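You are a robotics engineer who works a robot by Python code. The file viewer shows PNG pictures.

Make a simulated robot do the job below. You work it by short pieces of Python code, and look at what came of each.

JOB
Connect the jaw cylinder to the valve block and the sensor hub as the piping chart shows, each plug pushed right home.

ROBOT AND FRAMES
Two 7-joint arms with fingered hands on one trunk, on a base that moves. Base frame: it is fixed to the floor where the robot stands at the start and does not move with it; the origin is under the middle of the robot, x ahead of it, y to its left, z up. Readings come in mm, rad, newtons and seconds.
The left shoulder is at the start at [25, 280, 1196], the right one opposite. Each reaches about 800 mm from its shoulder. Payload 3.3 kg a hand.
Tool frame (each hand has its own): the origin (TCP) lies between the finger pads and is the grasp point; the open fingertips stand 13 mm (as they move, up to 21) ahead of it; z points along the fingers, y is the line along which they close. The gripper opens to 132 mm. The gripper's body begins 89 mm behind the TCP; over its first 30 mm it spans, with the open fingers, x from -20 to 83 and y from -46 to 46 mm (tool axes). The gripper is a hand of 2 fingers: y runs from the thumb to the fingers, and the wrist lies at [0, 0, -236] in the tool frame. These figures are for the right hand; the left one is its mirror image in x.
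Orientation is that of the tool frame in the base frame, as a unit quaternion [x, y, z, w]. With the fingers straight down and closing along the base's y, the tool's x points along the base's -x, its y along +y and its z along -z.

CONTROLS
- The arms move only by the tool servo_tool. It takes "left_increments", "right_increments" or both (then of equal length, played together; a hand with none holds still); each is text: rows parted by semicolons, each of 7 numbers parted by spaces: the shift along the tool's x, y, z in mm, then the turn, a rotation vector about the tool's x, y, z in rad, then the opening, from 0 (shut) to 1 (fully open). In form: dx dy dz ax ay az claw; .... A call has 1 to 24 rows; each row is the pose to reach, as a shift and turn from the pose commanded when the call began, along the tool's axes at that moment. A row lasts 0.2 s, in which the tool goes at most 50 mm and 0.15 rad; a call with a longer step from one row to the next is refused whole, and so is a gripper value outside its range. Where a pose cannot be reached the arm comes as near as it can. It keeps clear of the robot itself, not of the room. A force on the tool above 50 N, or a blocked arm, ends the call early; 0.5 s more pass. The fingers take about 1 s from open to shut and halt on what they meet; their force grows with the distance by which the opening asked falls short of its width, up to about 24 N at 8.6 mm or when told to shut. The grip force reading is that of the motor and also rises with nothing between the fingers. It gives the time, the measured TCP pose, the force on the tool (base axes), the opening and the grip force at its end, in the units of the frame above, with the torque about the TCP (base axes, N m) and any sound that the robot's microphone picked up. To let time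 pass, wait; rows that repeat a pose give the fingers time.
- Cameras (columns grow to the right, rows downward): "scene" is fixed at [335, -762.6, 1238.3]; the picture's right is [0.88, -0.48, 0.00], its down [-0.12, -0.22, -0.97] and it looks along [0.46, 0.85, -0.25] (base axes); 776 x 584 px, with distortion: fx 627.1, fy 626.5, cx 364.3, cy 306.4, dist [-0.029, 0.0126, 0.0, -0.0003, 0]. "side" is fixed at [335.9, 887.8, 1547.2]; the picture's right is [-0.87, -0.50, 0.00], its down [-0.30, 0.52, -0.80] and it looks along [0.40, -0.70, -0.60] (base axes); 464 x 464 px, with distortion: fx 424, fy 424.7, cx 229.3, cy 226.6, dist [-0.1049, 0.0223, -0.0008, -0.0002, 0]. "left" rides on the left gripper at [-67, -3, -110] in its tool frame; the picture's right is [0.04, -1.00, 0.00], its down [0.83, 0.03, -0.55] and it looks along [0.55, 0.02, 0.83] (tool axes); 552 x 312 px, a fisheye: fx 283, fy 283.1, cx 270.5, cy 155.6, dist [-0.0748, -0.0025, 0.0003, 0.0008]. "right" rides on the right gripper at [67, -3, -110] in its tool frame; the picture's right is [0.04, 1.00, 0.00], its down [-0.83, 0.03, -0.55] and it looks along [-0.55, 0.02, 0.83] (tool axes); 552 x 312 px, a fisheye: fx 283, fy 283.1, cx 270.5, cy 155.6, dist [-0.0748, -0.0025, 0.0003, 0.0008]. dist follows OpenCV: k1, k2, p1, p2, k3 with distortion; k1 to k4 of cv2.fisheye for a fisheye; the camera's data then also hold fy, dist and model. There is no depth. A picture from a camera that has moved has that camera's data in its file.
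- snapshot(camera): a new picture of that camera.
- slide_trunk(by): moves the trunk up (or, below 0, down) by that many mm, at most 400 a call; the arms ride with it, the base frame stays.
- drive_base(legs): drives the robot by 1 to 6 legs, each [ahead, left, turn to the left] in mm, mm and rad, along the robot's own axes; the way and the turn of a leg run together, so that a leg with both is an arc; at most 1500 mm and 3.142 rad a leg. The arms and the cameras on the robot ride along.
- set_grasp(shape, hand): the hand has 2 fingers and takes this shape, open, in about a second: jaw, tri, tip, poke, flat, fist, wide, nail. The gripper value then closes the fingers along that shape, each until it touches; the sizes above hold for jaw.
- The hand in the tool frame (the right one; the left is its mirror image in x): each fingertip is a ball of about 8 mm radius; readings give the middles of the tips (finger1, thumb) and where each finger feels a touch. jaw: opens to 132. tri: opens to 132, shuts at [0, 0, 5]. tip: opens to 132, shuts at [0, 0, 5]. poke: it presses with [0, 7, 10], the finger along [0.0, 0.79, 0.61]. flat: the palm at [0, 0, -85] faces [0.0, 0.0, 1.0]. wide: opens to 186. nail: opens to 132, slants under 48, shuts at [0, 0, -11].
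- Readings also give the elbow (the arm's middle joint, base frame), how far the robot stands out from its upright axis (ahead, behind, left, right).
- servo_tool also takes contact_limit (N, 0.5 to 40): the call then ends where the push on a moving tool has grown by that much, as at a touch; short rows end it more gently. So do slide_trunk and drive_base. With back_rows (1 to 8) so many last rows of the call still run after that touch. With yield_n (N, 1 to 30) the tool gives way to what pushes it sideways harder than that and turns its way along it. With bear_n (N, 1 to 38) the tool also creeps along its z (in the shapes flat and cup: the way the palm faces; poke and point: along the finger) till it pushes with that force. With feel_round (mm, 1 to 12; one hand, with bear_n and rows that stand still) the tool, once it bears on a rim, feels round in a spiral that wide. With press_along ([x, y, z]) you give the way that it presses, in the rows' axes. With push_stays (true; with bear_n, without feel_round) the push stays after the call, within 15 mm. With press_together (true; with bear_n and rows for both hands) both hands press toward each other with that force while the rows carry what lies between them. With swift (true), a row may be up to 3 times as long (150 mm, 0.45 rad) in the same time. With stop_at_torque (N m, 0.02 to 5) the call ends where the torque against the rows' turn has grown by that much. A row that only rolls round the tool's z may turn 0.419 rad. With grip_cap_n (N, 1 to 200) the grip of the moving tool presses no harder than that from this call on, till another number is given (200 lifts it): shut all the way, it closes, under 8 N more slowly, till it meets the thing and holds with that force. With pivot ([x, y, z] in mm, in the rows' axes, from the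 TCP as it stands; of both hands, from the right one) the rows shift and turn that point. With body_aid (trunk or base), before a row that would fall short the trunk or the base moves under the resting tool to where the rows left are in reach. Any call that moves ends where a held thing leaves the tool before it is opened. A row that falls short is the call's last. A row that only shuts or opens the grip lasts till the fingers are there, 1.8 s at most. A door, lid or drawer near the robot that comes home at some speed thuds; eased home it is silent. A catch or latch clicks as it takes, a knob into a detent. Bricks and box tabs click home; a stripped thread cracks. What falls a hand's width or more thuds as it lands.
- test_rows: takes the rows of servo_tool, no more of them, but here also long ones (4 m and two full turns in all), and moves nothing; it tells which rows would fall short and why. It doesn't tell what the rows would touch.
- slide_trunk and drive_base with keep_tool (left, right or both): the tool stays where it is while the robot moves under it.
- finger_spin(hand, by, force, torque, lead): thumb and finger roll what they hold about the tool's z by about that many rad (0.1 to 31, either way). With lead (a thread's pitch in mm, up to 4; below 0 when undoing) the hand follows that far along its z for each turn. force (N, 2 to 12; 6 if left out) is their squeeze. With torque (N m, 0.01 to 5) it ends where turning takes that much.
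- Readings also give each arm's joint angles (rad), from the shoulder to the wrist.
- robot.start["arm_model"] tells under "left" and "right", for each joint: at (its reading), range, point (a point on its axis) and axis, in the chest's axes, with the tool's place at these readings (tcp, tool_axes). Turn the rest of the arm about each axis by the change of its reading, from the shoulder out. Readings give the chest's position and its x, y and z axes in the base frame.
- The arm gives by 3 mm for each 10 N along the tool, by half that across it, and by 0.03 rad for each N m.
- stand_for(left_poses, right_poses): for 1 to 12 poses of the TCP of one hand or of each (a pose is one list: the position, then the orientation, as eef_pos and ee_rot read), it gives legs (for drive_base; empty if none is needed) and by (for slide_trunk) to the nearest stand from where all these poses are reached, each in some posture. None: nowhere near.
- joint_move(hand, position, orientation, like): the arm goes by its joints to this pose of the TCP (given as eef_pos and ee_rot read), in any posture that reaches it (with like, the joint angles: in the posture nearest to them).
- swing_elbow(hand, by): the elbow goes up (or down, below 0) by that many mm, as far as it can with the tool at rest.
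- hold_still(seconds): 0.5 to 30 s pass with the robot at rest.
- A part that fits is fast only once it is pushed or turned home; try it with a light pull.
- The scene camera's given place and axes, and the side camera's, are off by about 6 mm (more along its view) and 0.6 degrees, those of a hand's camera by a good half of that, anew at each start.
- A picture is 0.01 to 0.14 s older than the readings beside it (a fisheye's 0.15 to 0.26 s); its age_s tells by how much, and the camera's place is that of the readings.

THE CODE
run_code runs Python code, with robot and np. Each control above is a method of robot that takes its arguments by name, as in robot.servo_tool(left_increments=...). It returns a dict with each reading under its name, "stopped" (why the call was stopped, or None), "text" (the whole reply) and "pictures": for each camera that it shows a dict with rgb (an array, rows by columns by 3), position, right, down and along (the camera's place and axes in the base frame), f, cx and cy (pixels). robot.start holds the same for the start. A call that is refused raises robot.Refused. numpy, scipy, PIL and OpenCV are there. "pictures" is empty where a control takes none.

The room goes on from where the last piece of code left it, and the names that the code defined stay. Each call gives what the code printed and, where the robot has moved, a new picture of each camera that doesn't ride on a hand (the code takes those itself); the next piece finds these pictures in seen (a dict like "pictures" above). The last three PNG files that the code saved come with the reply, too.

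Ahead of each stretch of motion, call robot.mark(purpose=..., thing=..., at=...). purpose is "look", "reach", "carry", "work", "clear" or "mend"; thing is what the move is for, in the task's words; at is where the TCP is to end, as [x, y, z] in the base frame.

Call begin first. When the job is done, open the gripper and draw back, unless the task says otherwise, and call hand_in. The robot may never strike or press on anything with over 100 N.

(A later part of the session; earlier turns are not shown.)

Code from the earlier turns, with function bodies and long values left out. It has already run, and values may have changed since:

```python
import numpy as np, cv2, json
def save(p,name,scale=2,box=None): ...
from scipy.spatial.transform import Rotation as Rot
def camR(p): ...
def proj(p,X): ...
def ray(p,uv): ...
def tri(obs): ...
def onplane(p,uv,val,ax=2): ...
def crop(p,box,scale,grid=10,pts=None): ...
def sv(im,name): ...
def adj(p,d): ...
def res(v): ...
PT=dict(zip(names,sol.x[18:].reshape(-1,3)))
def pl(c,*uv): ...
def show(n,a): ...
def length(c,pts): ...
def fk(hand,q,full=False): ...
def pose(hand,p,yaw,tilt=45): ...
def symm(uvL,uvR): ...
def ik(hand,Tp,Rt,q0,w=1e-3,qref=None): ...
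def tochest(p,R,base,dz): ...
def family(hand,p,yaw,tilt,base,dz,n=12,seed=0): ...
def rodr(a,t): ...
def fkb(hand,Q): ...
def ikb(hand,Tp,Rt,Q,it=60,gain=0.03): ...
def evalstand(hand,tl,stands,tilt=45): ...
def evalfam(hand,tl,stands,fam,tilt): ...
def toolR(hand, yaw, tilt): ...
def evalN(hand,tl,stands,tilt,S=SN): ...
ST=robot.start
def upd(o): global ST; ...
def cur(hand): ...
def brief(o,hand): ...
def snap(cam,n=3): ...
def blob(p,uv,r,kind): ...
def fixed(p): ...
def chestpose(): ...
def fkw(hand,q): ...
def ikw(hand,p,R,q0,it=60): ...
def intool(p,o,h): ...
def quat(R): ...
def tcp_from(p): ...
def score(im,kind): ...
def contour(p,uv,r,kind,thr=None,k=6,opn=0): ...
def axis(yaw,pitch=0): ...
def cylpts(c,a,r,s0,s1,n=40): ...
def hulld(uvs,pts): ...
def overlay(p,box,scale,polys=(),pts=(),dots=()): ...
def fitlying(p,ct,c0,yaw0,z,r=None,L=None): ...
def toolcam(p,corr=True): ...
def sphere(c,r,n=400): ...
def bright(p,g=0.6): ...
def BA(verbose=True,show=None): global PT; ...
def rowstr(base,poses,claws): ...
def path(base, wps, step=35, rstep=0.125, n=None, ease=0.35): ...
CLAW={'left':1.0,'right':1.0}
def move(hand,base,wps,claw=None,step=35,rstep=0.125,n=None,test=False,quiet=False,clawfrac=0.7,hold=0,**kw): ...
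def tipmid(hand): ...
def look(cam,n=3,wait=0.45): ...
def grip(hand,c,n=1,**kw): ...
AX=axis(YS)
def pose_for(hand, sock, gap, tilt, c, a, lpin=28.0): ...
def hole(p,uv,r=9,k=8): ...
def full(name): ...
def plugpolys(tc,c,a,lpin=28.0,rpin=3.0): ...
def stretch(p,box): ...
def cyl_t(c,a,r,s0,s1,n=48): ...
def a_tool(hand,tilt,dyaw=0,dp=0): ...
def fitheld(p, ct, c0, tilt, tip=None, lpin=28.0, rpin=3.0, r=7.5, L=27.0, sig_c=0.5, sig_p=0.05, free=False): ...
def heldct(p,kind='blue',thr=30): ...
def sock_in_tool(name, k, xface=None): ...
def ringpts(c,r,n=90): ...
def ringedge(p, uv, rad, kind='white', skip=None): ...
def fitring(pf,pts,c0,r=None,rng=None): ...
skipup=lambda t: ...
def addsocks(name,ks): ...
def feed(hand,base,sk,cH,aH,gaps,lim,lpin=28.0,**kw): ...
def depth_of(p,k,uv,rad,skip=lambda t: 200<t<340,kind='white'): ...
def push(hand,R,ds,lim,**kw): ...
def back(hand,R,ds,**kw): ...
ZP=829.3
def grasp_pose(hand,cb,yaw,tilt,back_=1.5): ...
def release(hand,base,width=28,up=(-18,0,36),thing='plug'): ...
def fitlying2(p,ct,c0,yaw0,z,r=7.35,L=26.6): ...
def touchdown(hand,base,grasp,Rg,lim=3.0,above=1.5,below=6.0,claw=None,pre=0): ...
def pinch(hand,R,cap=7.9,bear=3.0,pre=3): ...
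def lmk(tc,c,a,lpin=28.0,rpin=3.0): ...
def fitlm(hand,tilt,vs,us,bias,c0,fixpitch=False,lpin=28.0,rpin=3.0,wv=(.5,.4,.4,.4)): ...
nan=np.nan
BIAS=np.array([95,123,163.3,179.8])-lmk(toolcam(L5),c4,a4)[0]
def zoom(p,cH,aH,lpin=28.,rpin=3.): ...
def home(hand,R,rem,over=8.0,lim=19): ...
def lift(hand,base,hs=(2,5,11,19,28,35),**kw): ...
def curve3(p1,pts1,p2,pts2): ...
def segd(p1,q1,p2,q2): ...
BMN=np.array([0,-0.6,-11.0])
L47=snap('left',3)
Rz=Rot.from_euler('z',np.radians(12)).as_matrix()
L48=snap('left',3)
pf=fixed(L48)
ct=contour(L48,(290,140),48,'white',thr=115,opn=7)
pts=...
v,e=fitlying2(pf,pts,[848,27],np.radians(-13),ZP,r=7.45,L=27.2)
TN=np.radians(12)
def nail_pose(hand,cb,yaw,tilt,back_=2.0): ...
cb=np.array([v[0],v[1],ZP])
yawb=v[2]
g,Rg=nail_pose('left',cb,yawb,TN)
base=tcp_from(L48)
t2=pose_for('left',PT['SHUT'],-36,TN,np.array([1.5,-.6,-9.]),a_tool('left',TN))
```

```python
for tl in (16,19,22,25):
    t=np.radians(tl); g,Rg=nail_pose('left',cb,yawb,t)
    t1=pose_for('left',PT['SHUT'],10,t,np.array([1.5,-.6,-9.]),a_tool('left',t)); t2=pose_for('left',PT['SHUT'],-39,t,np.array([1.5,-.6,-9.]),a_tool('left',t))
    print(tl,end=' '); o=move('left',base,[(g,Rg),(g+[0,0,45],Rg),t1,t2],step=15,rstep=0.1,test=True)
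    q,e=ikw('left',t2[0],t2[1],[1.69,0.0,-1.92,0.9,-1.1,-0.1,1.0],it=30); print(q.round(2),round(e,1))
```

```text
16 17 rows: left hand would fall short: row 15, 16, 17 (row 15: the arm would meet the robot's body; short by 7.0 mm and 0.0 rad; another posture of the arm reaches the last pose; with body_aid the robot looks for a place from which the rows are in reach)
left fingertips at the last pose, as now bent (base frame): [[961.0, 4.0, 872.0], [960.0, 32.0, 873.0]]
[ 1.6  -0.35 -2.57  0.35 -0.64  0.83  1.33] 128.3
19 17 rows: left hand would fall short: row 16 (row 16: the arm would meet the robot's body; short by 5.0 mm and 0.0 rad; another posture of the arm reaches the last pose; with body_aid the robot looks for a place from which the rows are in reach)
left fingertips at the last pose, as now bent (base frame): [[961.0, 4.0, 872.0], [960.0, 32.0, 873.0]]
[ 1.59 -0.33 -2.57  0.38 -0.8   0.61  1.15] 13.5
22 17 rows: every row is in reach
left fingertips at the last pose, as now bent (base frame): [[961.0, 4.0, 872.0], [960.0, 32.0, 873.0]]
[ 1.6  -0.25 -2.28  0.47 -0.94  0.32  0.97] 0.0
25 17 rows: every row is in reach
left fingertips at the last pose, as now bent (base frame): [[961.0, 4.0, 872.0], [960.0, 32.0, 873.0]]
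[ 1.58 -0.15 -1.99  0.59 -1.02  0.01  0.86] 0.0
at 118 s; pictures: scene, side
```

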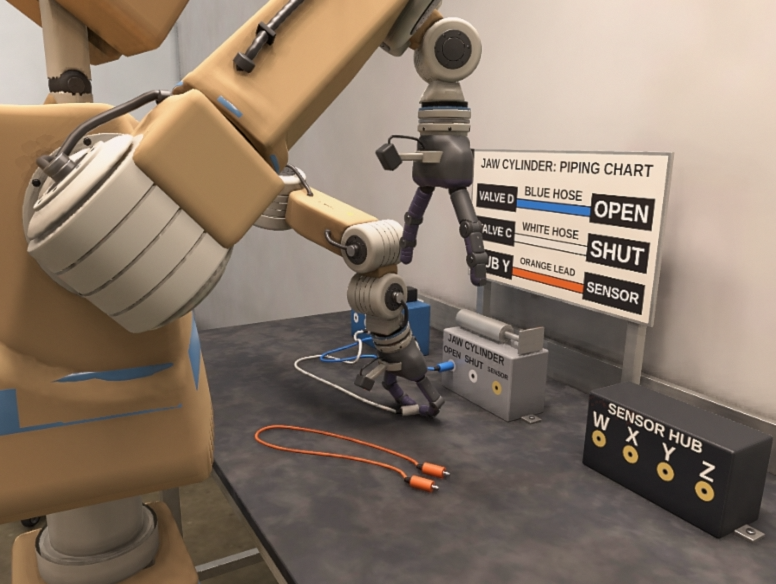

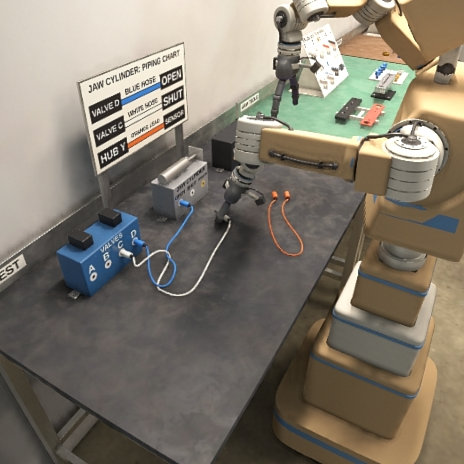

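```python
TN=np.radians(23); g,Rg=nail_pose('left',cb,yawb,TN,back_=2.0); print(g)
robot.mark(purpose='mend',thing='fallen white hose plug',at=[float(x) for x in g])
base=tcp_from(L48); ps=[base]+path(base,[(g+[0,0,2.0],Rg)],step=6,rstep=0.11); ps+=[ps[-1]]
cl=[30/132]*(len(ps)-2)+[26/132]*2
o=upd(robot.servo_tool(left_increments=rowstr(base,ps,cl))); CLAW['left']=cl[-1]; brief(o,'left')
L49=snap('left',3); print(tcp_from(L49)[0]); tc=toolcam(L49)
sv(overlay(L49,(195,85,355,215),6,[proj(tc,sphere(t,8)) for t in ST['left_fingertips']]),'a.png')
```

```text
[848.89093628  24.72766927 820.17444661]
t 120.6 stopped: None
   left_eef_pos: [848.5, 26.4, 821.5]
   left_ee_rot: [0.973, -0.11, 0.202, 0.022]
   left_force: [0.0, 0.3, -0.8]
   left_torque: [0.01, -0.04, 0.03]
   left_gripper_width: 25.6
   left_grip_force: 0.1
   left_shape: nail
   left_fingertips: [[-0.3, 19.5, -10.6], [0.6, -20.8, -10.6]]
   left_joint angles: [1.606, 0.227, -1.958, 1.545, -0.993, -0.347, 1.065]
   left_elbow: [675.0, 231.3, 1184.4]
   left joints allow a turn about the tool's z of: [4.363, -2.269]
   robot x, y, heading: [359.6, -87.9, -0.003]
[848.29538555  25.30871627 822.77571861]
at 121 s; pictures: scene, side, a.png
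```

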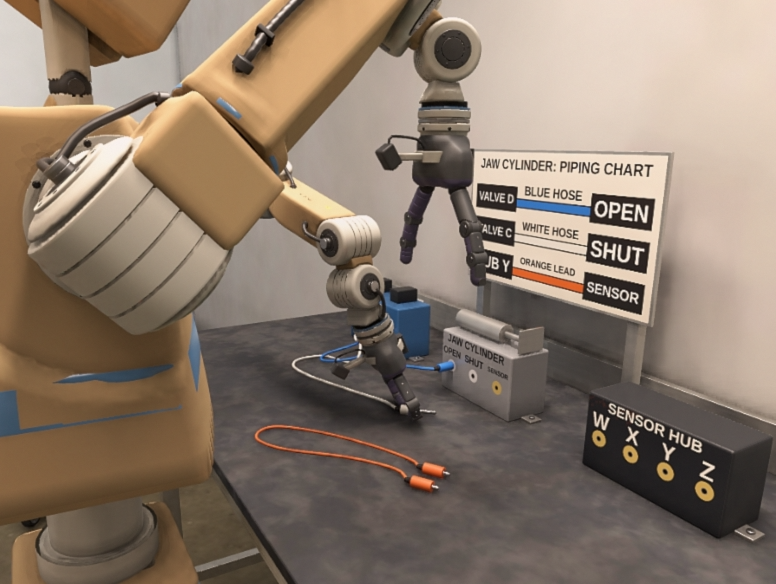

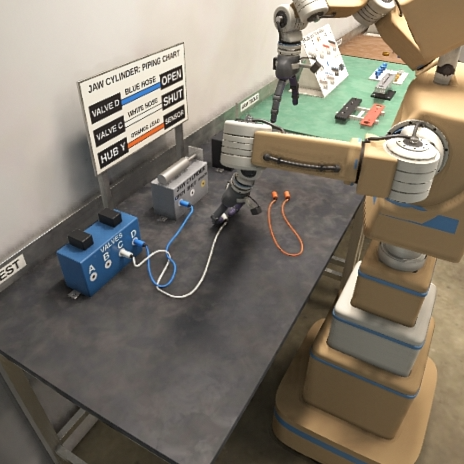

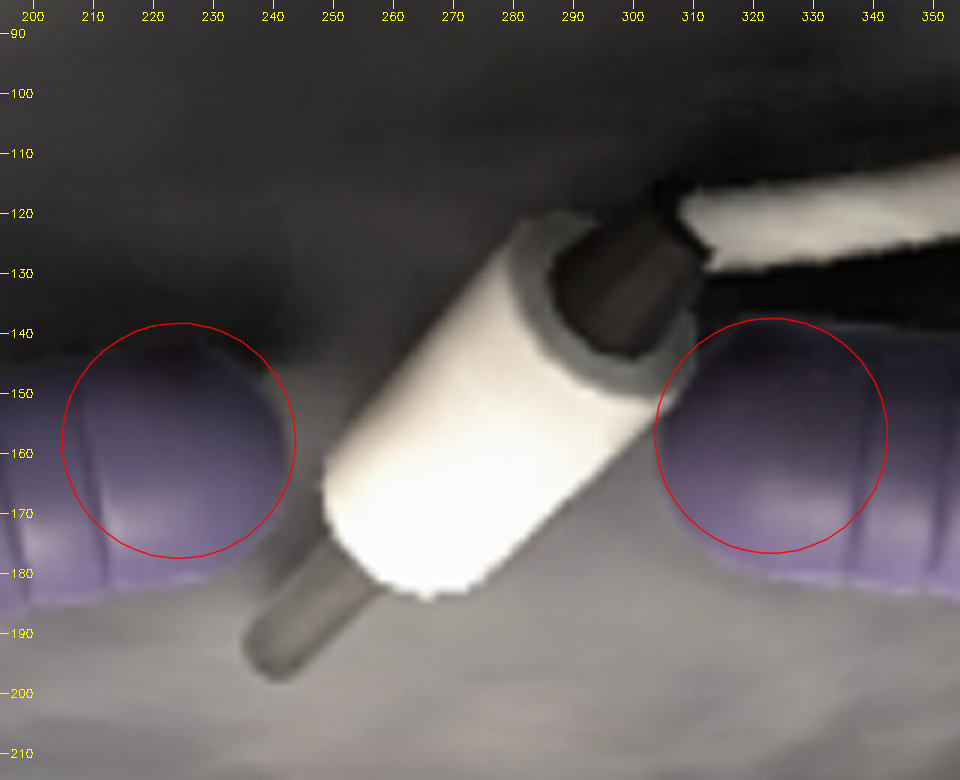

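```python
pf=fixed(L49)
pts=np.array([(281,122),(268,138),(254,155),(248.3,165),(251,174),(258,181.5),(266,184.2),(274,181.5),(290,166.5),(304,154.5),(310.5,143),(288,119.3)],float)
v,e=fitlying2(pf,pts,[847,27],np.radians(-43),ZP,r=7.45,L=27.2); print(v.round(2),np.degrees(v[2]),e)
tp=onplane(pf,(242,192),ZP); print(tp,np.degrees(np.arctan2(tp[1]-v[1],tp[0]-v[0])))
cb=np.array([v[0],v[1],ZP]); yawb=v[2]; g,Rg=nail_pose('left',cb,yawb,TN,back_=1.5); print(g)
assert abs(np.degrees(yawb)+42)<10
base=tcp_from(L49); ps=path(base,[(g+[0,0,2.0],Rg)],step=6,rstep=0.11); ps+=[ps[-1]]
o=upd(robot.servo_tool(left_increments=rowstr(base,ps,[CLAW['left']]*len(ps)))); brief(o,'left')
L50=snap('left',3); print(tcp_from(L50)[0]); tc=toolcam(L50)
sv(overlay(L50,(195,85,355,215),6,[proj(tc,sphere(t,8)) for t in ST['left_fingertips']]),'a.png')
```

```text
[ 8.4733e+02  2.7850e+01 -7.2000e-01] -41.44539830169734 0.19944143586864982
[877.75562684   1.26722117 829.3       ] -41.143509702446615
[849.02941212  25.54882514 820.17444661]
t 122.2 stopped: None
   left_eef_pos: [848.9, 26.7, 821.3]
   left_ee_rot: [0.916, -0.348, 0.185, 0.07]
   left_force: [0.3, 0.0, -1.0]
   left_torque: [0.02, -0.01, 0.05]
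   left_gripper_width: 25.7
   left_grip_force: 0.0
   left_shape: nail
   left_fingertips: [[-0.1, 21.4, -11.0], [0.6, -20.8, -10.6]]
   left_joint angles: [1.632, 0.34, -2.018, 1.531, -0.78, -0.136, 0.454]
   left_elbow: [667.6, 263.4, 1191.2]
   left joints allow a turn about the tool's z of: [3.665, -2.967]
   robot x, y, heading: [359.6, -87.9, -0.003]
[848.3418431   25.50470167 822.18734015]
at 122 s; pictures: scene, side, a.png
```

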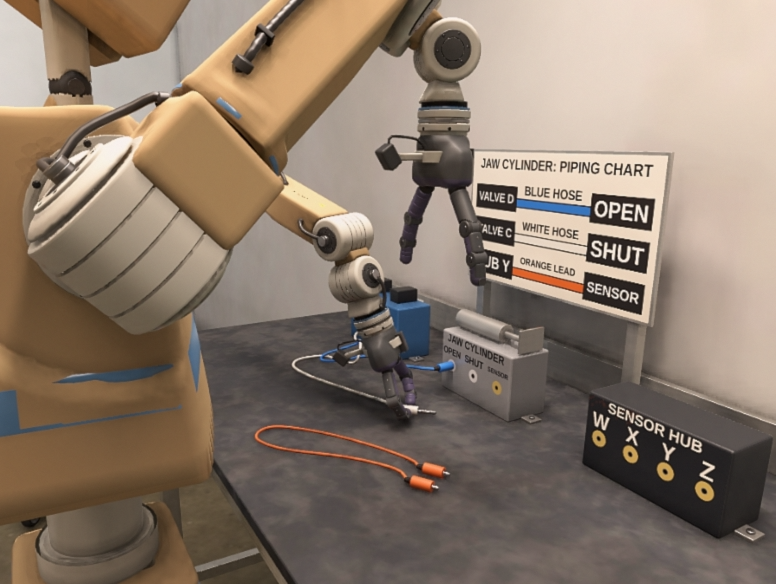

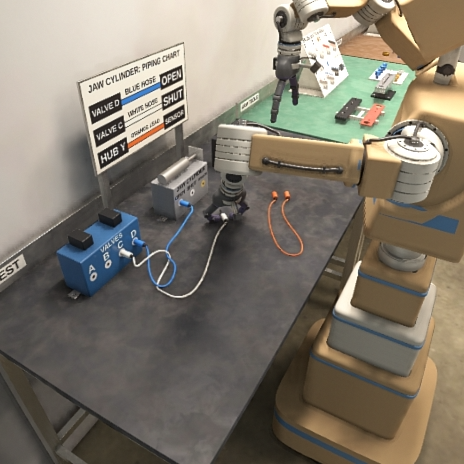

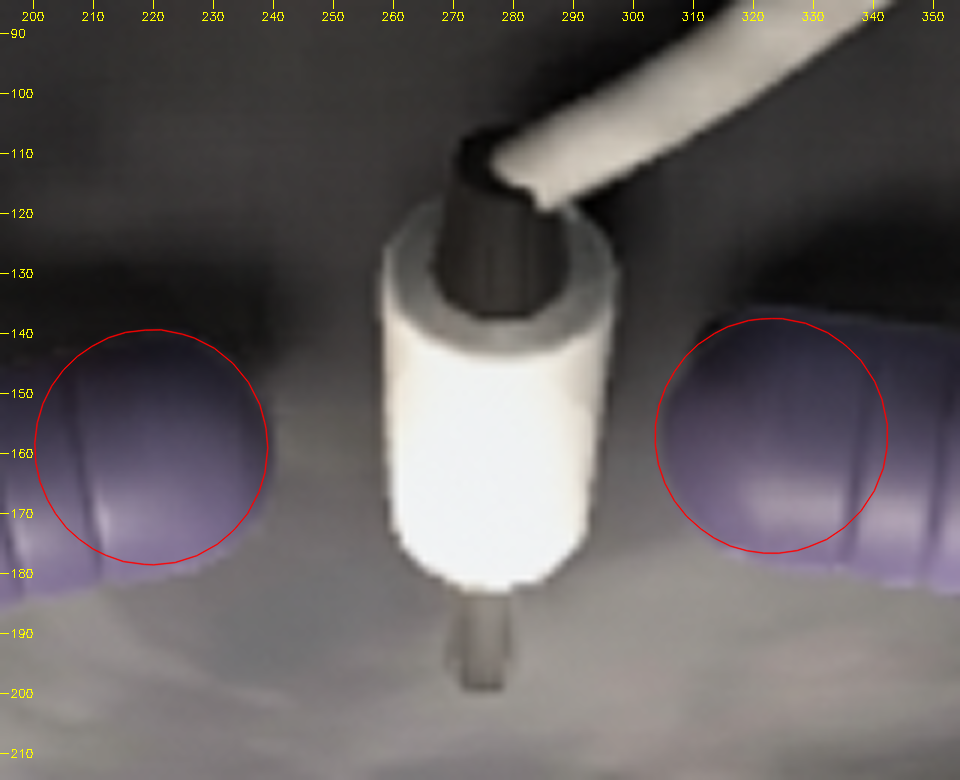

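```python
T,R=tcp_from(L50); base=(T,R); Rn=Rot.from_euler('z',np.radians(-2)).as_matrix()@R
tg=(T+R@np.array([0,-1.8,0])+[0,0,-1.2],Rn)
dn=[float(x) for x in R.T@np.array([0,0,-1.])]
o=upd(robot.servo_tool(left_increments=rowstr(base,[tg]*8,[CLAW['left']]*5+[0]*3),bear_n=3,press_along=dn,grip_cap_n=7.9)); CLAW['left']=0; brief(o,'left')
L51=snap('left',3); print(tcp_from(L51)[0]); tc=toolcam(L51)
sv(overlay(L51,(195,85,355,215),6,[proj(tc,sphere(t,8)) for t in ST['left_fingertips']]),'a.png')
```

```text
t 124.3 stopped: None
   left_eef_pos: [851.4, 29.2, 817.8]
   left_ee_rot: [0.911, -0.362, 0.183, 0.073]
   left_force: [0.0, -0.1, 1.8]
   left_mean force: [0.11, -0.05, 2.6]
   left_torque: [0.06, 0.0, 0.0]
   left_gripper_width: 13.8
   left_grip_force: 8.3
   left_shape: nail
   left_fingertips: [[-0.1, 13.1, -11.7], [0.3, -15.0, -12.1]]
   left_touch: [[-1.1, 6.2, -10.1], [-3.2, -9.3, -7.8]]
   left_joint angles: [1.623, 0.344, -2.025, 1.51, -0.763, -0.113, 0.405]
   left_elbow: [668.1, 263.4, 1188.3]
   left joints allow a turn about the tool's z of: [3.665, -2.967]
   robot x, y, heading: [359.6, -87.9, -0.003]
[850.43379053  28.06453394 818.63802043]
at 124 s; pictures: scene, side, a.png
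```

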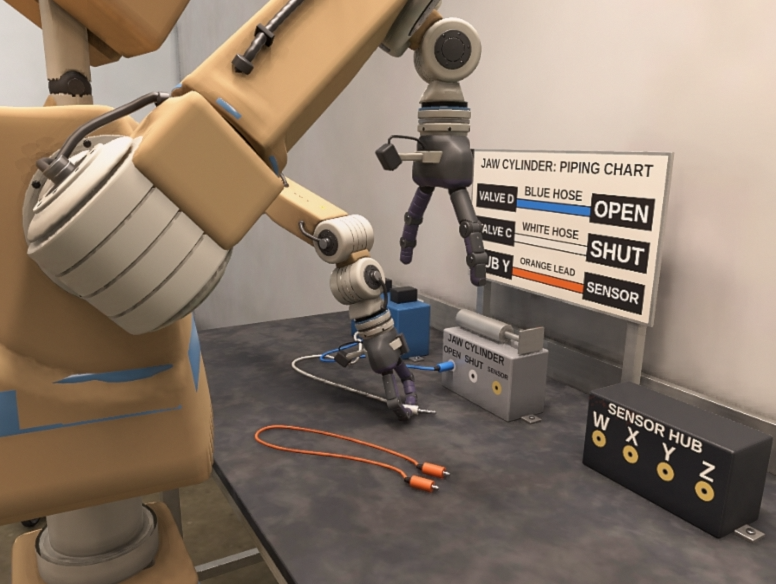

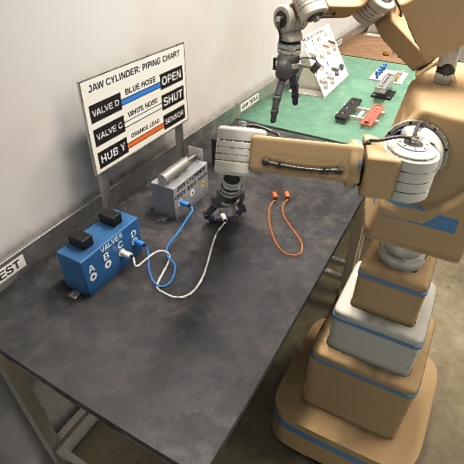

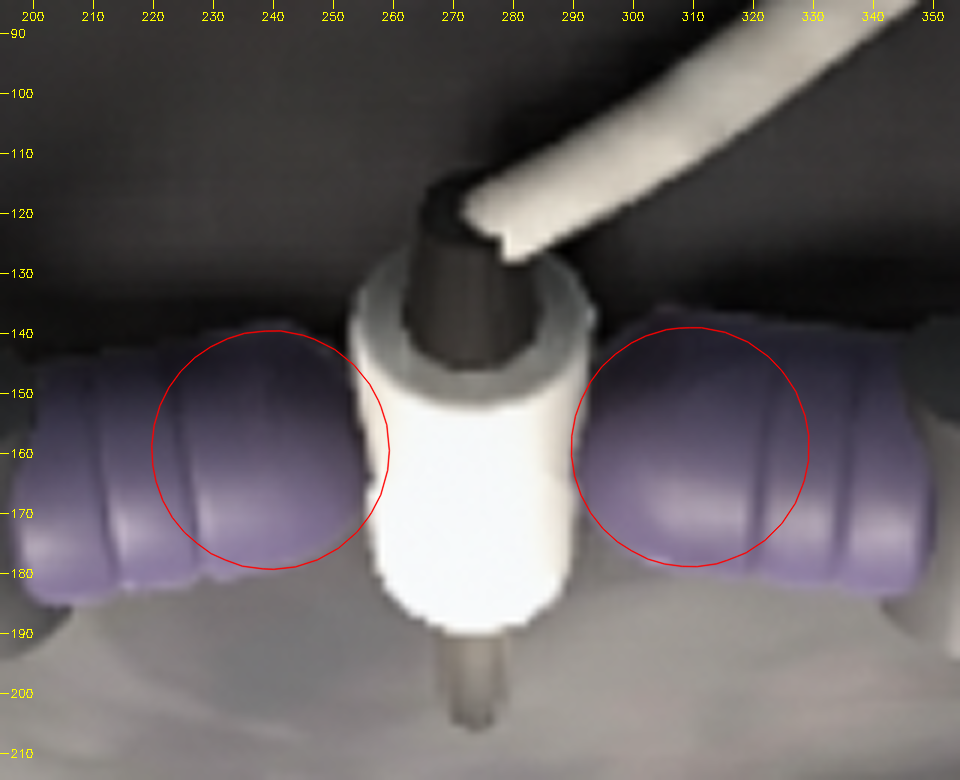

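```python
c0=np.array([1.0,-0.5,-10.2])
cT,aT,ang,e=fitlm('left',TN,np.array([113.2,146.3,190.0,206.0]),np.array([nan,273.3,273.2,273.4]),BIAS,c0,fixpitch=True); print('table',cT.round(2),ang,e)
tgt=pose_for('left',PT['SHUT'],11,TN,cT,aT)
robot.mark(purpose='carry',thing='white hose plug to SHUT',at=[float(x) for x in tgt[0]])
o=lift('left',tcp_from(L51),hs=(0.5,3,8,15,22,26,26),grip_cap_n=16)
L52=snap('left',4)
sv(np.hstack([crop(p,(235,100,315,220),7) for p in (L51,L52)]),'a.png')
```

```text
table [  0.98  -0.44 -10.84] [-1.26  0.  ] [-0.62  0.18  0.24  0.31]
t 126.0 stopped: None
   left_eef_pos: [852.2, 27.6, 842.0]
   left_ee_rot: [0.911, -0.362, 0.183, 0.073]
   left_force: [0.1, 0.3, -1.1]
   left_torque: [-0.03, -0.01, -0.08]
   left_gripper_width: 11.2
   left_grip_force: 6.8
   left_shape: nail
   left_fingertips: [[-0.2, 11.3, -11.7], [0.4, -14.0, -11.7]]
   left_touch: [[0.0, 7.1, -10.8], [0.0, -7.3, -12.8]]
   left_joint angles: [1.676, 0.36, -1.997, 1.552, -0.813, -0.094, 0.436]
   left_elbow: [665.8, 264.9, 1203.3]
   left joints allow a turn about the tool's z of: [3.665, -2.967]
   robot x, y, heading: [359.6, -87.9, -0.003]
at 126 s; pictures: scene, side, a.png
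```

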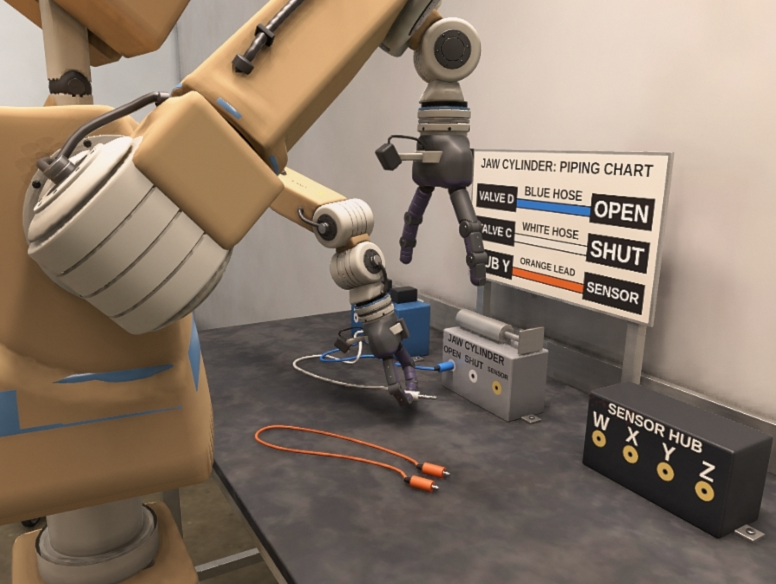

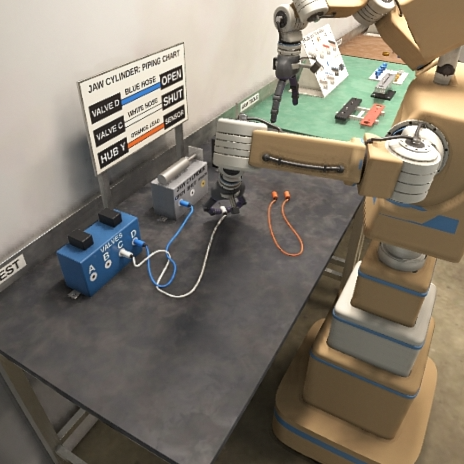

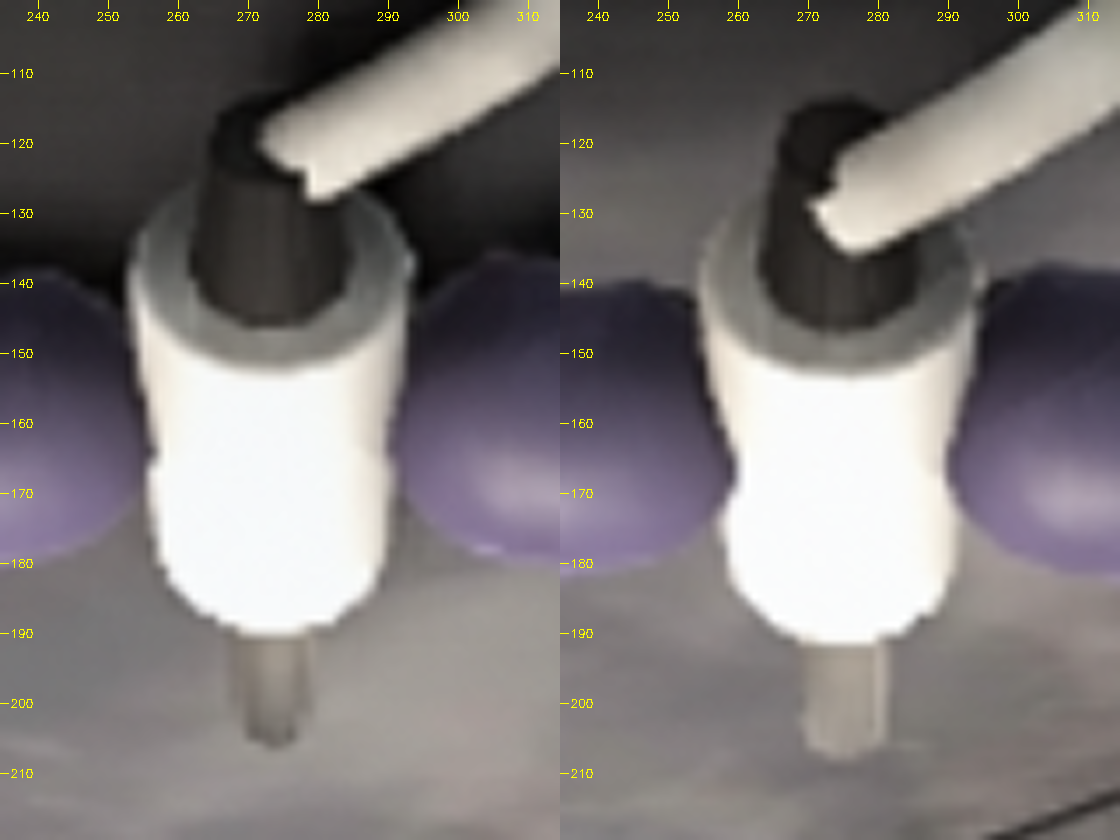

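```python
cH,aH,ang,e=fitlm('left',TN,np.array([113.2,147.2,191.7,208.2]),np.array([nan,274.7,275.0,275.3]),BIAS,cT); print('held',cH.round(2),ang,e)
tgt=pose_for('left',PT['SHUT'],9,TN,cH,aH)
base=(0.5*(tcp_from(L52)[0]+cur('left')[0]),tcp_from(L52)[1])
wps=[(tgt[0]+[-28,2,-3],toolR('left',np.radians(-10),TN)),tgt]
o=move('left',base,wps,step=16,rstep=0.12,hold=2,grip_cap_n=200)
L53=snap('left',4); print(tcp_from(L53)[0],tgt[0])
def zoom(p,cH,aH,lpin=28.,rpin=3.,dv=0):
    sv(np.hstack([overlay(p,(245,80+dv,305,210+dv),7,plugpolys(toolcam(p),cH,aH,lpin,rpin)),crop(p,(245,80+dv,305,210+dv),7),cv2.copyMakeBorder(crop(p,(252,150+dv,298,206+dv),16,grid=5),0,14,0,0,cv2.BORDER_CONSTANT)]),'a.png')
zoom(L53,cH,aH,dv=26)
```

```text
held [  1.39  -1.07 -11.16] [-0.75  1.4 ] [-0.98  0.61  0.29 -0.13]
10 rows
t 128.1 stopped: None
   left_eef_pos: [915.6, 12.0, 858.6]
   left_ee_rot: [0.983, 0.011, 0.184, -0.003]
   left_force: [0.9, -0.1, -0.1]
   left_mean force: [0.52, -0.3, -0.68]
   left_torque: [0.01, -0.01, -0.04]
   left_gripper_width: 10.3
   left_grip_force: 10.5
   left_shape: nail
   left_fingertips: [[0.4, 11.7, -10.5], [0.4, -14.0, -11.7]]
   left_touch: [[0.7, 5.3, -9.5], [0.3, -9.0, -12.3]]
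   left_joint angles: [1.628, -0.016, -1.887, 0.99, -1.134, -0.131, 1.054]
   left_elbow: [674.6, 159.2, 1193.1]
   left joints allow a turn about the tool's z of: [4.538, -4.712]
   robot x, y, heading: [359.6, -87.9, -0.003]
[916.00217642  10.64528591 859.18835902] [917.6003913   13.5903106  859.81186851]
at 128 s; pictures: scene, side, a.png
```

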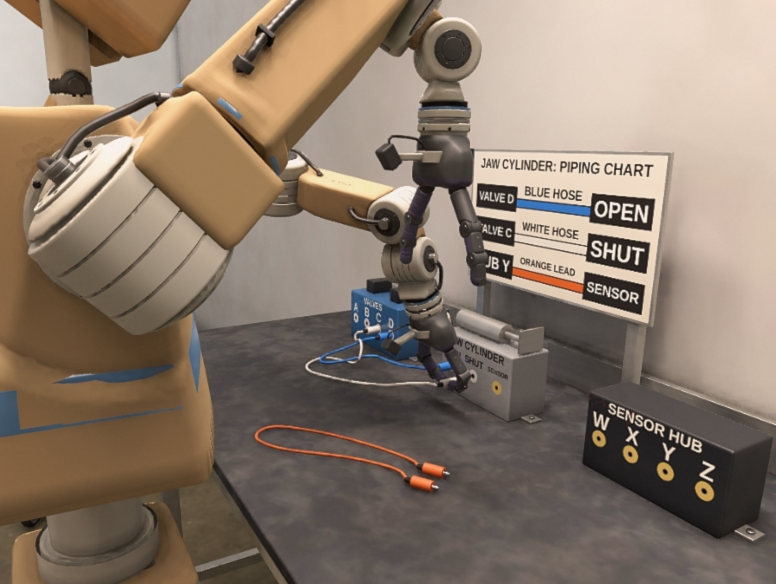

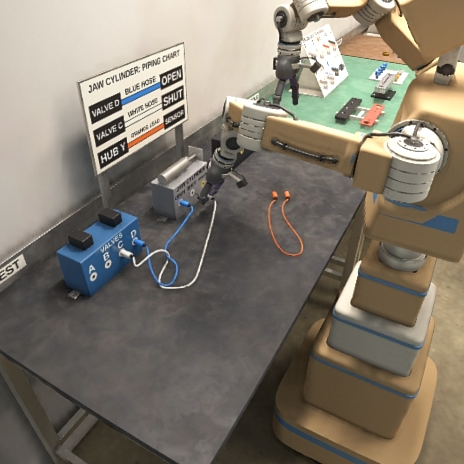

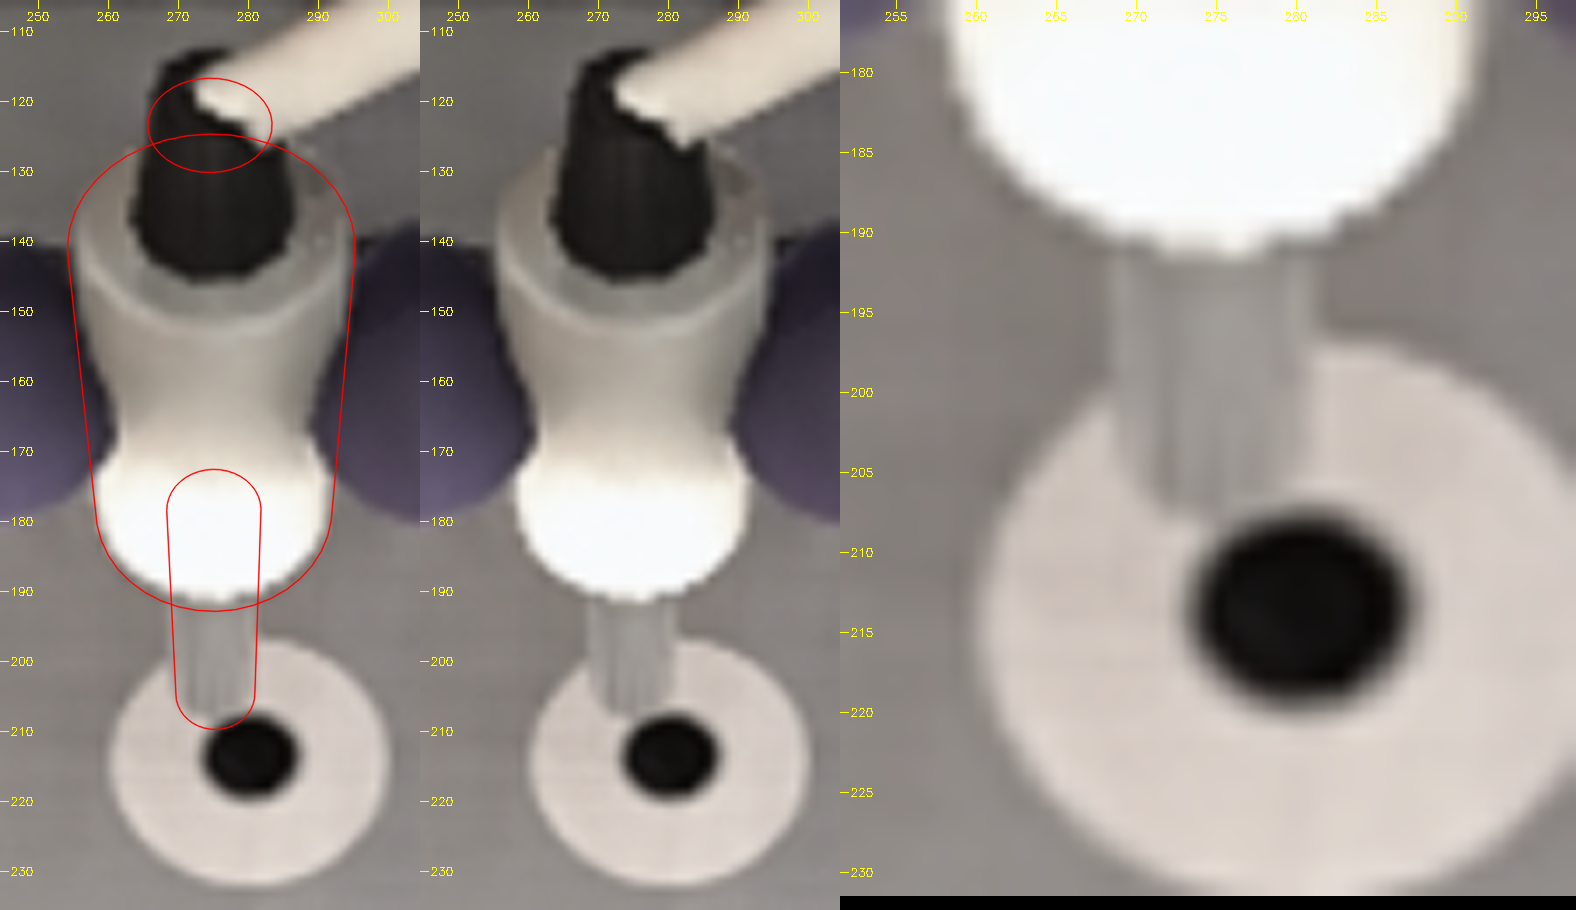

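```python
cH,aH,ang,e=fitlm('left',TN,np.array([112.3,146.3,191.2,208.3]),np.array([nan,274.8,275.0,274.6]),BIAS,cT); print('held',cH.round(2),ang,e)
base=tcp_from(L53); v,e=fitring(fixed(L53),ringedge(L53,(280.2,214.4),20,skip=lambda t:225<t<285),PT['SHUT'],r=11.0); sk=v[:3]
tipw=base[0]+base[1]@(cH+aH*42); print('diff',(sk-tipw).round(2),e)
tgt=pose_for('left',sk,2.5,TN,cH,aH); print(tgt[0]-base[0])
o=move('left',base,[tgt],step=6,hold=2)
L54=snap('left',4); zoom(L54,cH,aH,dv=26)
```

```text
held [  1.07  -1.06 -11.22] [-1.14  1.7 ] [-0.89  0.6   0.15 -0.06]
diff [10.1   3.07  1.14] 0.08126830056257006
[7.58269777 2.62822083 1.23384436]
5 rows
t 129.4 stopped: None
   left_eef_pos: [924.4, 16.6, 861.2]
   left_ee_rot: [0.983, 0.015, 0.185, -0.003]
   left_force: [0.8, -0.3, 0.4]
   left_mean force: [0.28, -0.06, -0.05]
   left_torque: [-0.01, 0.0, -0.01]
   left_gripper_width: 10.3
   left_grip_force: 11.1
   left_shape: nail
   left_fingertips: [[0.4, 11.7, -10.5], [0.4, -14.0, -11.7]]
   left_touch: [[0.3, 6.3, -9.3], [0.7, -8.8, -12.1]]
   left_joint angles: [1.628, -0.03, -1.897, 0.925, -1.127, -0.103, 1.021]
   left_elbow: [672.4, 155.9, 1193.5]
   left joints allow a turn about the tool's z of: [4.363, -4.538]
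   robot x, y, heading: [359.6, -87.9, -0.003]
at 129 s; pictures: scene, side, a.png
```

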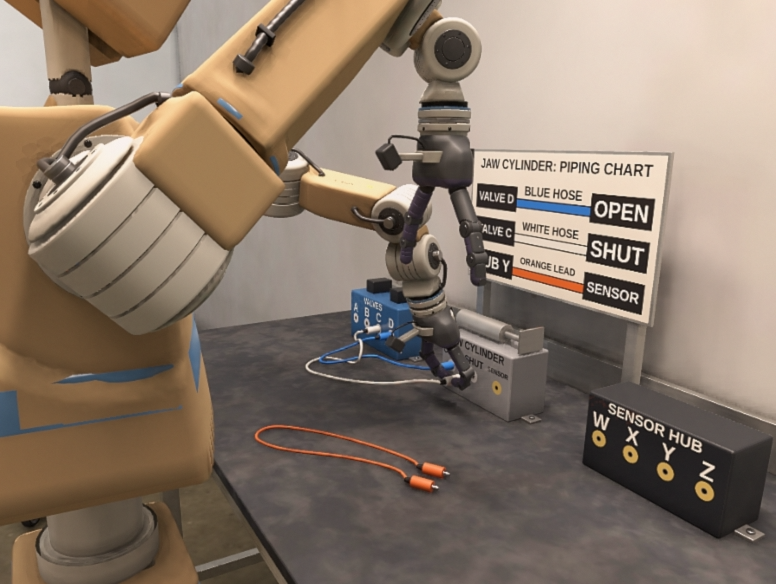

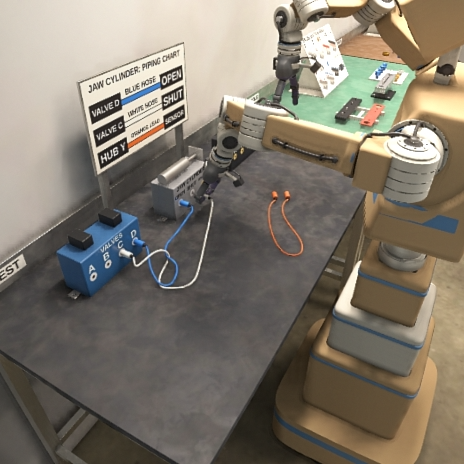

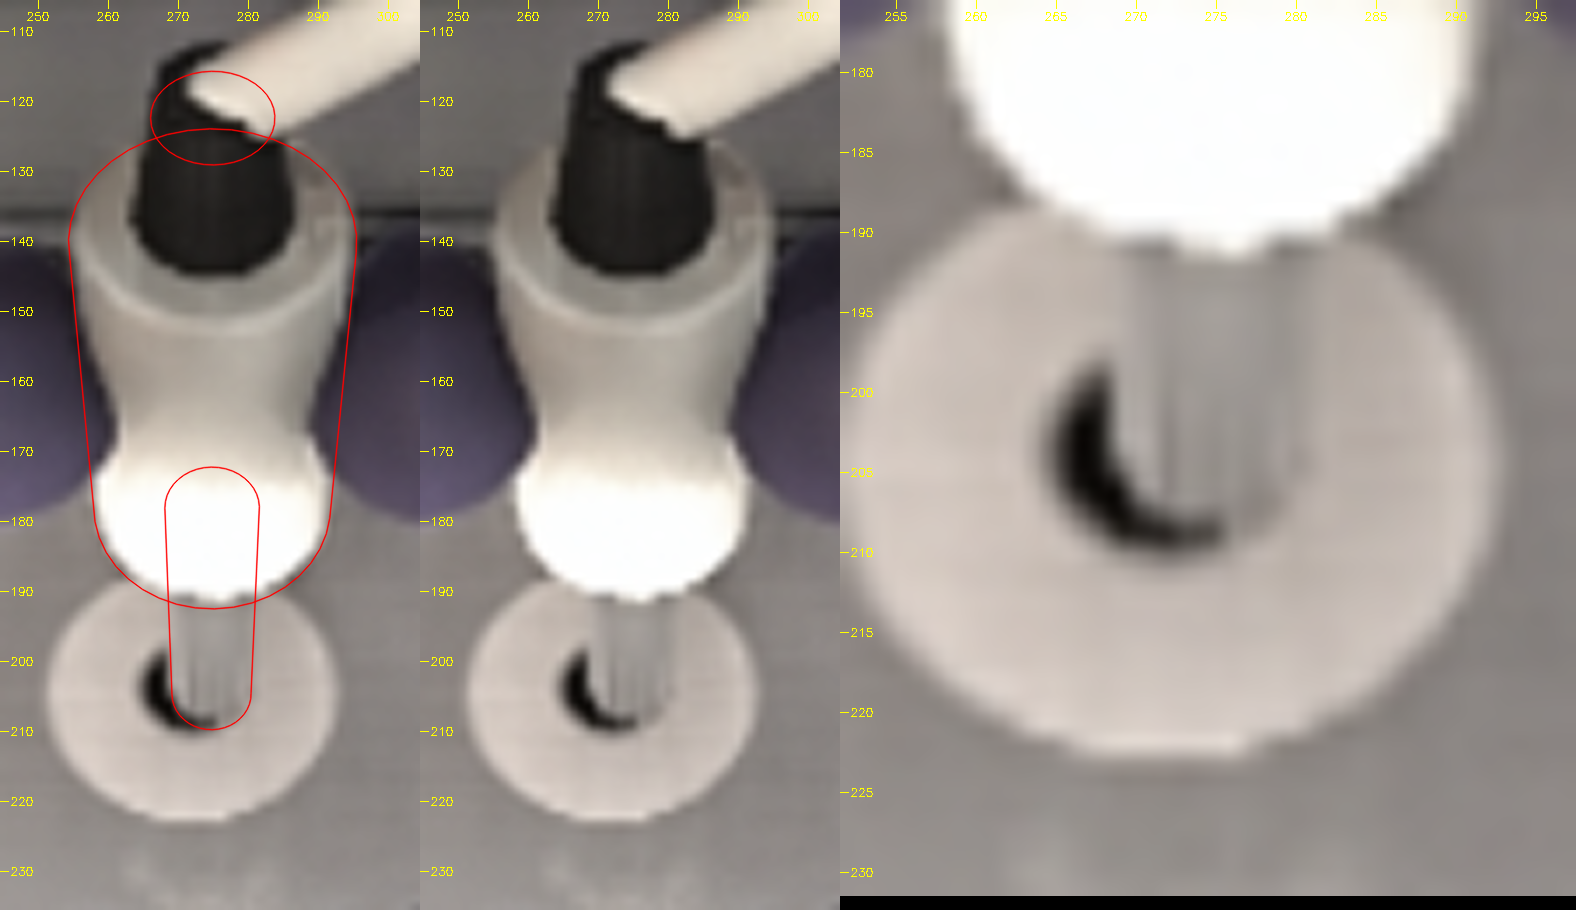

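```python
cH,aH,ang,e=fitlm('left',TN,np.array([111.5,145.5,191.1,207.8]),np.array([nan,274.8,275.0,274.6]),BIAS,cT); print('held',cH.round(2),ang,e)
base=tcp_from(L54); v,e=fitring(fixed(L54),ringedge(L54,(271.9,205),20.7,skip=lambda t:235<t<315),PT['SHUT'],r=11.0); sk=v[:3]
tipw=base[0]+base[1]@(cH+aH*42); print('diff',(sk-tipw).round(2),e,'axis',(base[1]@aH).round(4))
assert np.abs((sk-tipw)[1:]).max()<2.5 and 0.5<(sk-tipw)[0]<6
o=move('left',base,[(base[0]+AX*41,base[1])],step=4,test=True)
robot.mark(purpose='work',thing='white hose plug into SHUT',at=[float(x) for x in (sk-AX*14-base[1]@cH)])
g0=(sk-tipw)@AX
o=feed('left',base,sk,cH,aH,[g0,g0/2,0,-1.2,-3,-5,-7,-8.5,-8.5],3.5)
L55=snap('left',4); print(tcp_from(L55)[0]); zoom(L55,cH,aH,dv=26)
```

```text
held [  0.6   -1.07 -11.51] [-1.13  1.63] [-0.87  0.45  0.47 -0.21]
diff [ 1.59 -1.48 -0.94] 0.09734418292160285 axis [ 0.9999  0.0109 -0.0021]
12 rows: every row is in reach
left fingertips at the last pose, as now bent (base frame): [[962.0, 5.0, 872.0], [961.0, 31.0, 873.0]]
t 131.7 stopped: None
   left_eef_pos: [934.5, 15.0, 859.8]
   left_ee_rot: [0.983, 0.015, 0.185, -0.003]
   left_force: [-2.7, 0.5, -0.7]
   left_torque: [-0.01, -0.05, 0.01]
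   left_gripper_width: 10.3
   left_grip_force: 20.3
   left_shape: nail
   left_fingertips: [[-0.5, 10.7, -11.7], [0.4, -14.0, -11.7]]
   left_touch: [[0.1, 5.9, -10.7], [-0.5, -7.5, -12.3]]
   left_joint angles: [1.618, -0.077, -1.916, 0.813, -1.112, -0.058, 0.969]
   left_elbow: [674.8, 139.7, 1191.8]
   left joints allow a turn about the tool's z of: [4.363, -4.538]
   robot x, y, heading: [359.6, -87.9, -0.003]
asked end [934.8  14.3 859.9]
[934.30490575  12.81464848 860.52565643]
at 132 s; pictures: scene, side, a.png
```

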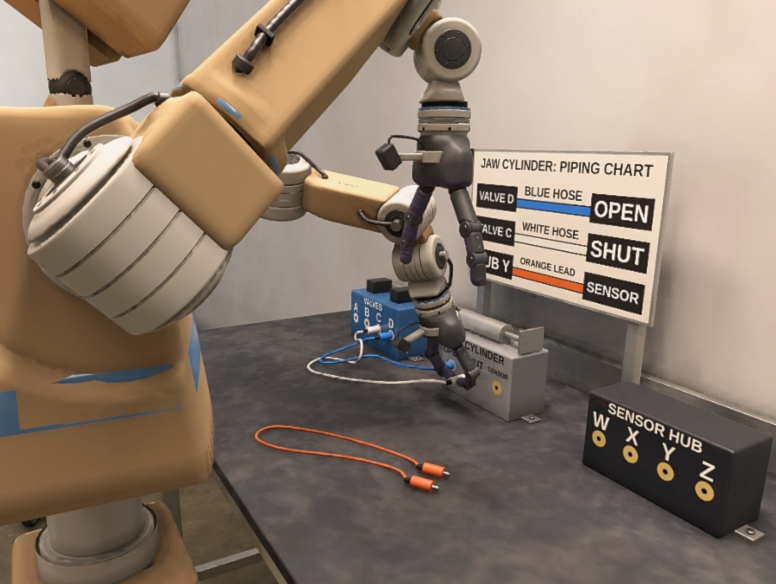

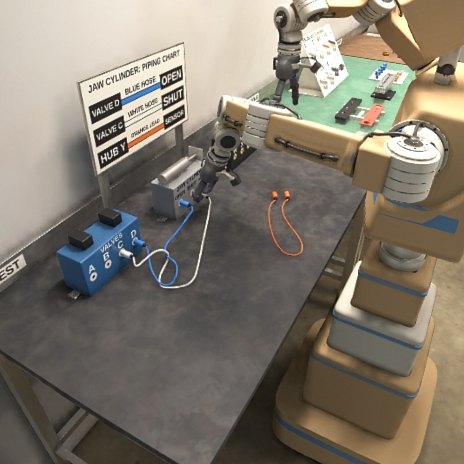

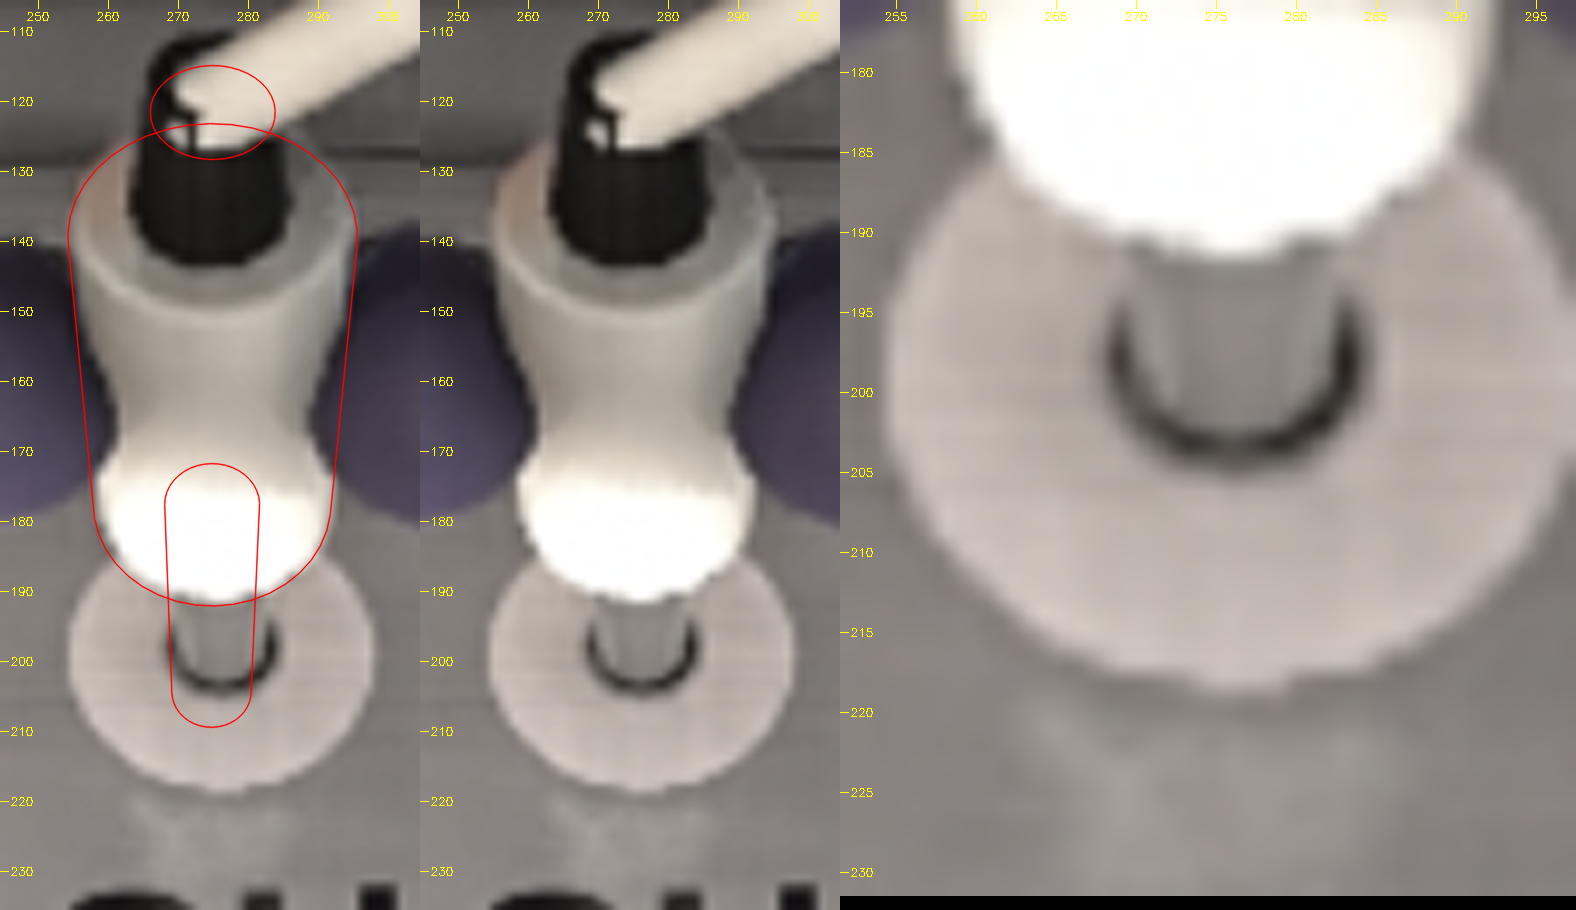

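```python
w_,t_,e=depth_of(L55,'SHUT',(276.3,199.7),21.8,skip=lambda t:215<t<325); rem=(t_-cH)@aH-14; print('remaining',rem)
assert 17<rem<24
o=home('left',tcp_from(L55)[1],rem,over=7.8)
L56=snap('left',3); ims=[crop(L56,(235,105,315,215),6)]
if 'snap' in o['text']:
    o=back('left',tcp_from(L56)[1],[-4,-8,-11,-12.5,-12.5,-12.5])
    L57=snap('left',3); ims.append(crop(L57,(235,105,315,215),6))
sv(np.hstack(ims),'a.png')
```

```text
remaining 20.00689260229413
[ 0.5  3.   6.   9.  12.  15.  18.  21.  22.4 23.7 25.1 26.4 27.8]
t 134.8 stopped: stopped in row 13 (left hand): the force on the tool changed by as much as was asked; the commanded pose now lies on the row's line, as far along as the tool got
   left_eef_pos: [956.4, 15.0, 860.3]
   left_ee_rot: [0.983, 0.016, 0.181, -0.005]
   left_force: [-9.2, 3.8, 1.4]
   left_torque: [-0.05, -0.05, -0.02]
   left_gripper_width: 10.2
   left_grip_force: 24.3
   left_shape: nail
   left_fingertips: [[-0.5, 10.7, -11.7], [-0.6, -14.7, -13.3]]
   left_touch: [[1.9, 5.7, -8.9], [0.6, -8.0, -11.3]]
   left_joint angles: [1.578, -0.248, -2.108, 0.426, -1.052, 0.202, 0.86]
   left_elbow: [661.5, 92.2, 1175.8]
   left joints allow a turn about the tool's z of: [4.363, -0.524]
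   robot x, y, heading: [359.7, -87.9, -0.003]
   heard: snap
   stopped in row 13 (left hand): the force on the tool changed by as much as was asked; the commanded pose now lies on the row's line, as far along as the tool got
t 136.1 stopped: None
   left_eef_pos: [948.9, 16.1, 861.1]
   left_ee_rot: [0.982, 0.015, 0.187, -0.006]
   left_force: [10.1, -1.0, -0.5]
   left_mean force: [11.02, -0.8, -0.3]
   left_torque: [0.02, 0.12, -0.07]
   left_gripper_width: 8.3
   left_grip_force: 23.8
   left_shape: nail
   left_fingertips: [[-0.2, 11.9, -11.4], [0.6, -13.3, -11.9]]
   left_touch: [[1.1, 7.4, -7.8], [-0.5, -8.2, -11.4]]
   left_joint angles: [1.602, -0.12, -1.904, 0.672, -1.115, -0.033, 0.88]
   left_elbow: [672.2, 124.6, 1181.7]
   left joints allow a turn about the tool's z of: [4.363, -4.538]
   robot x, y, heading: [359.6, -87.9, -0.003]
at 136 s; pictures: scene, side, a.png
```

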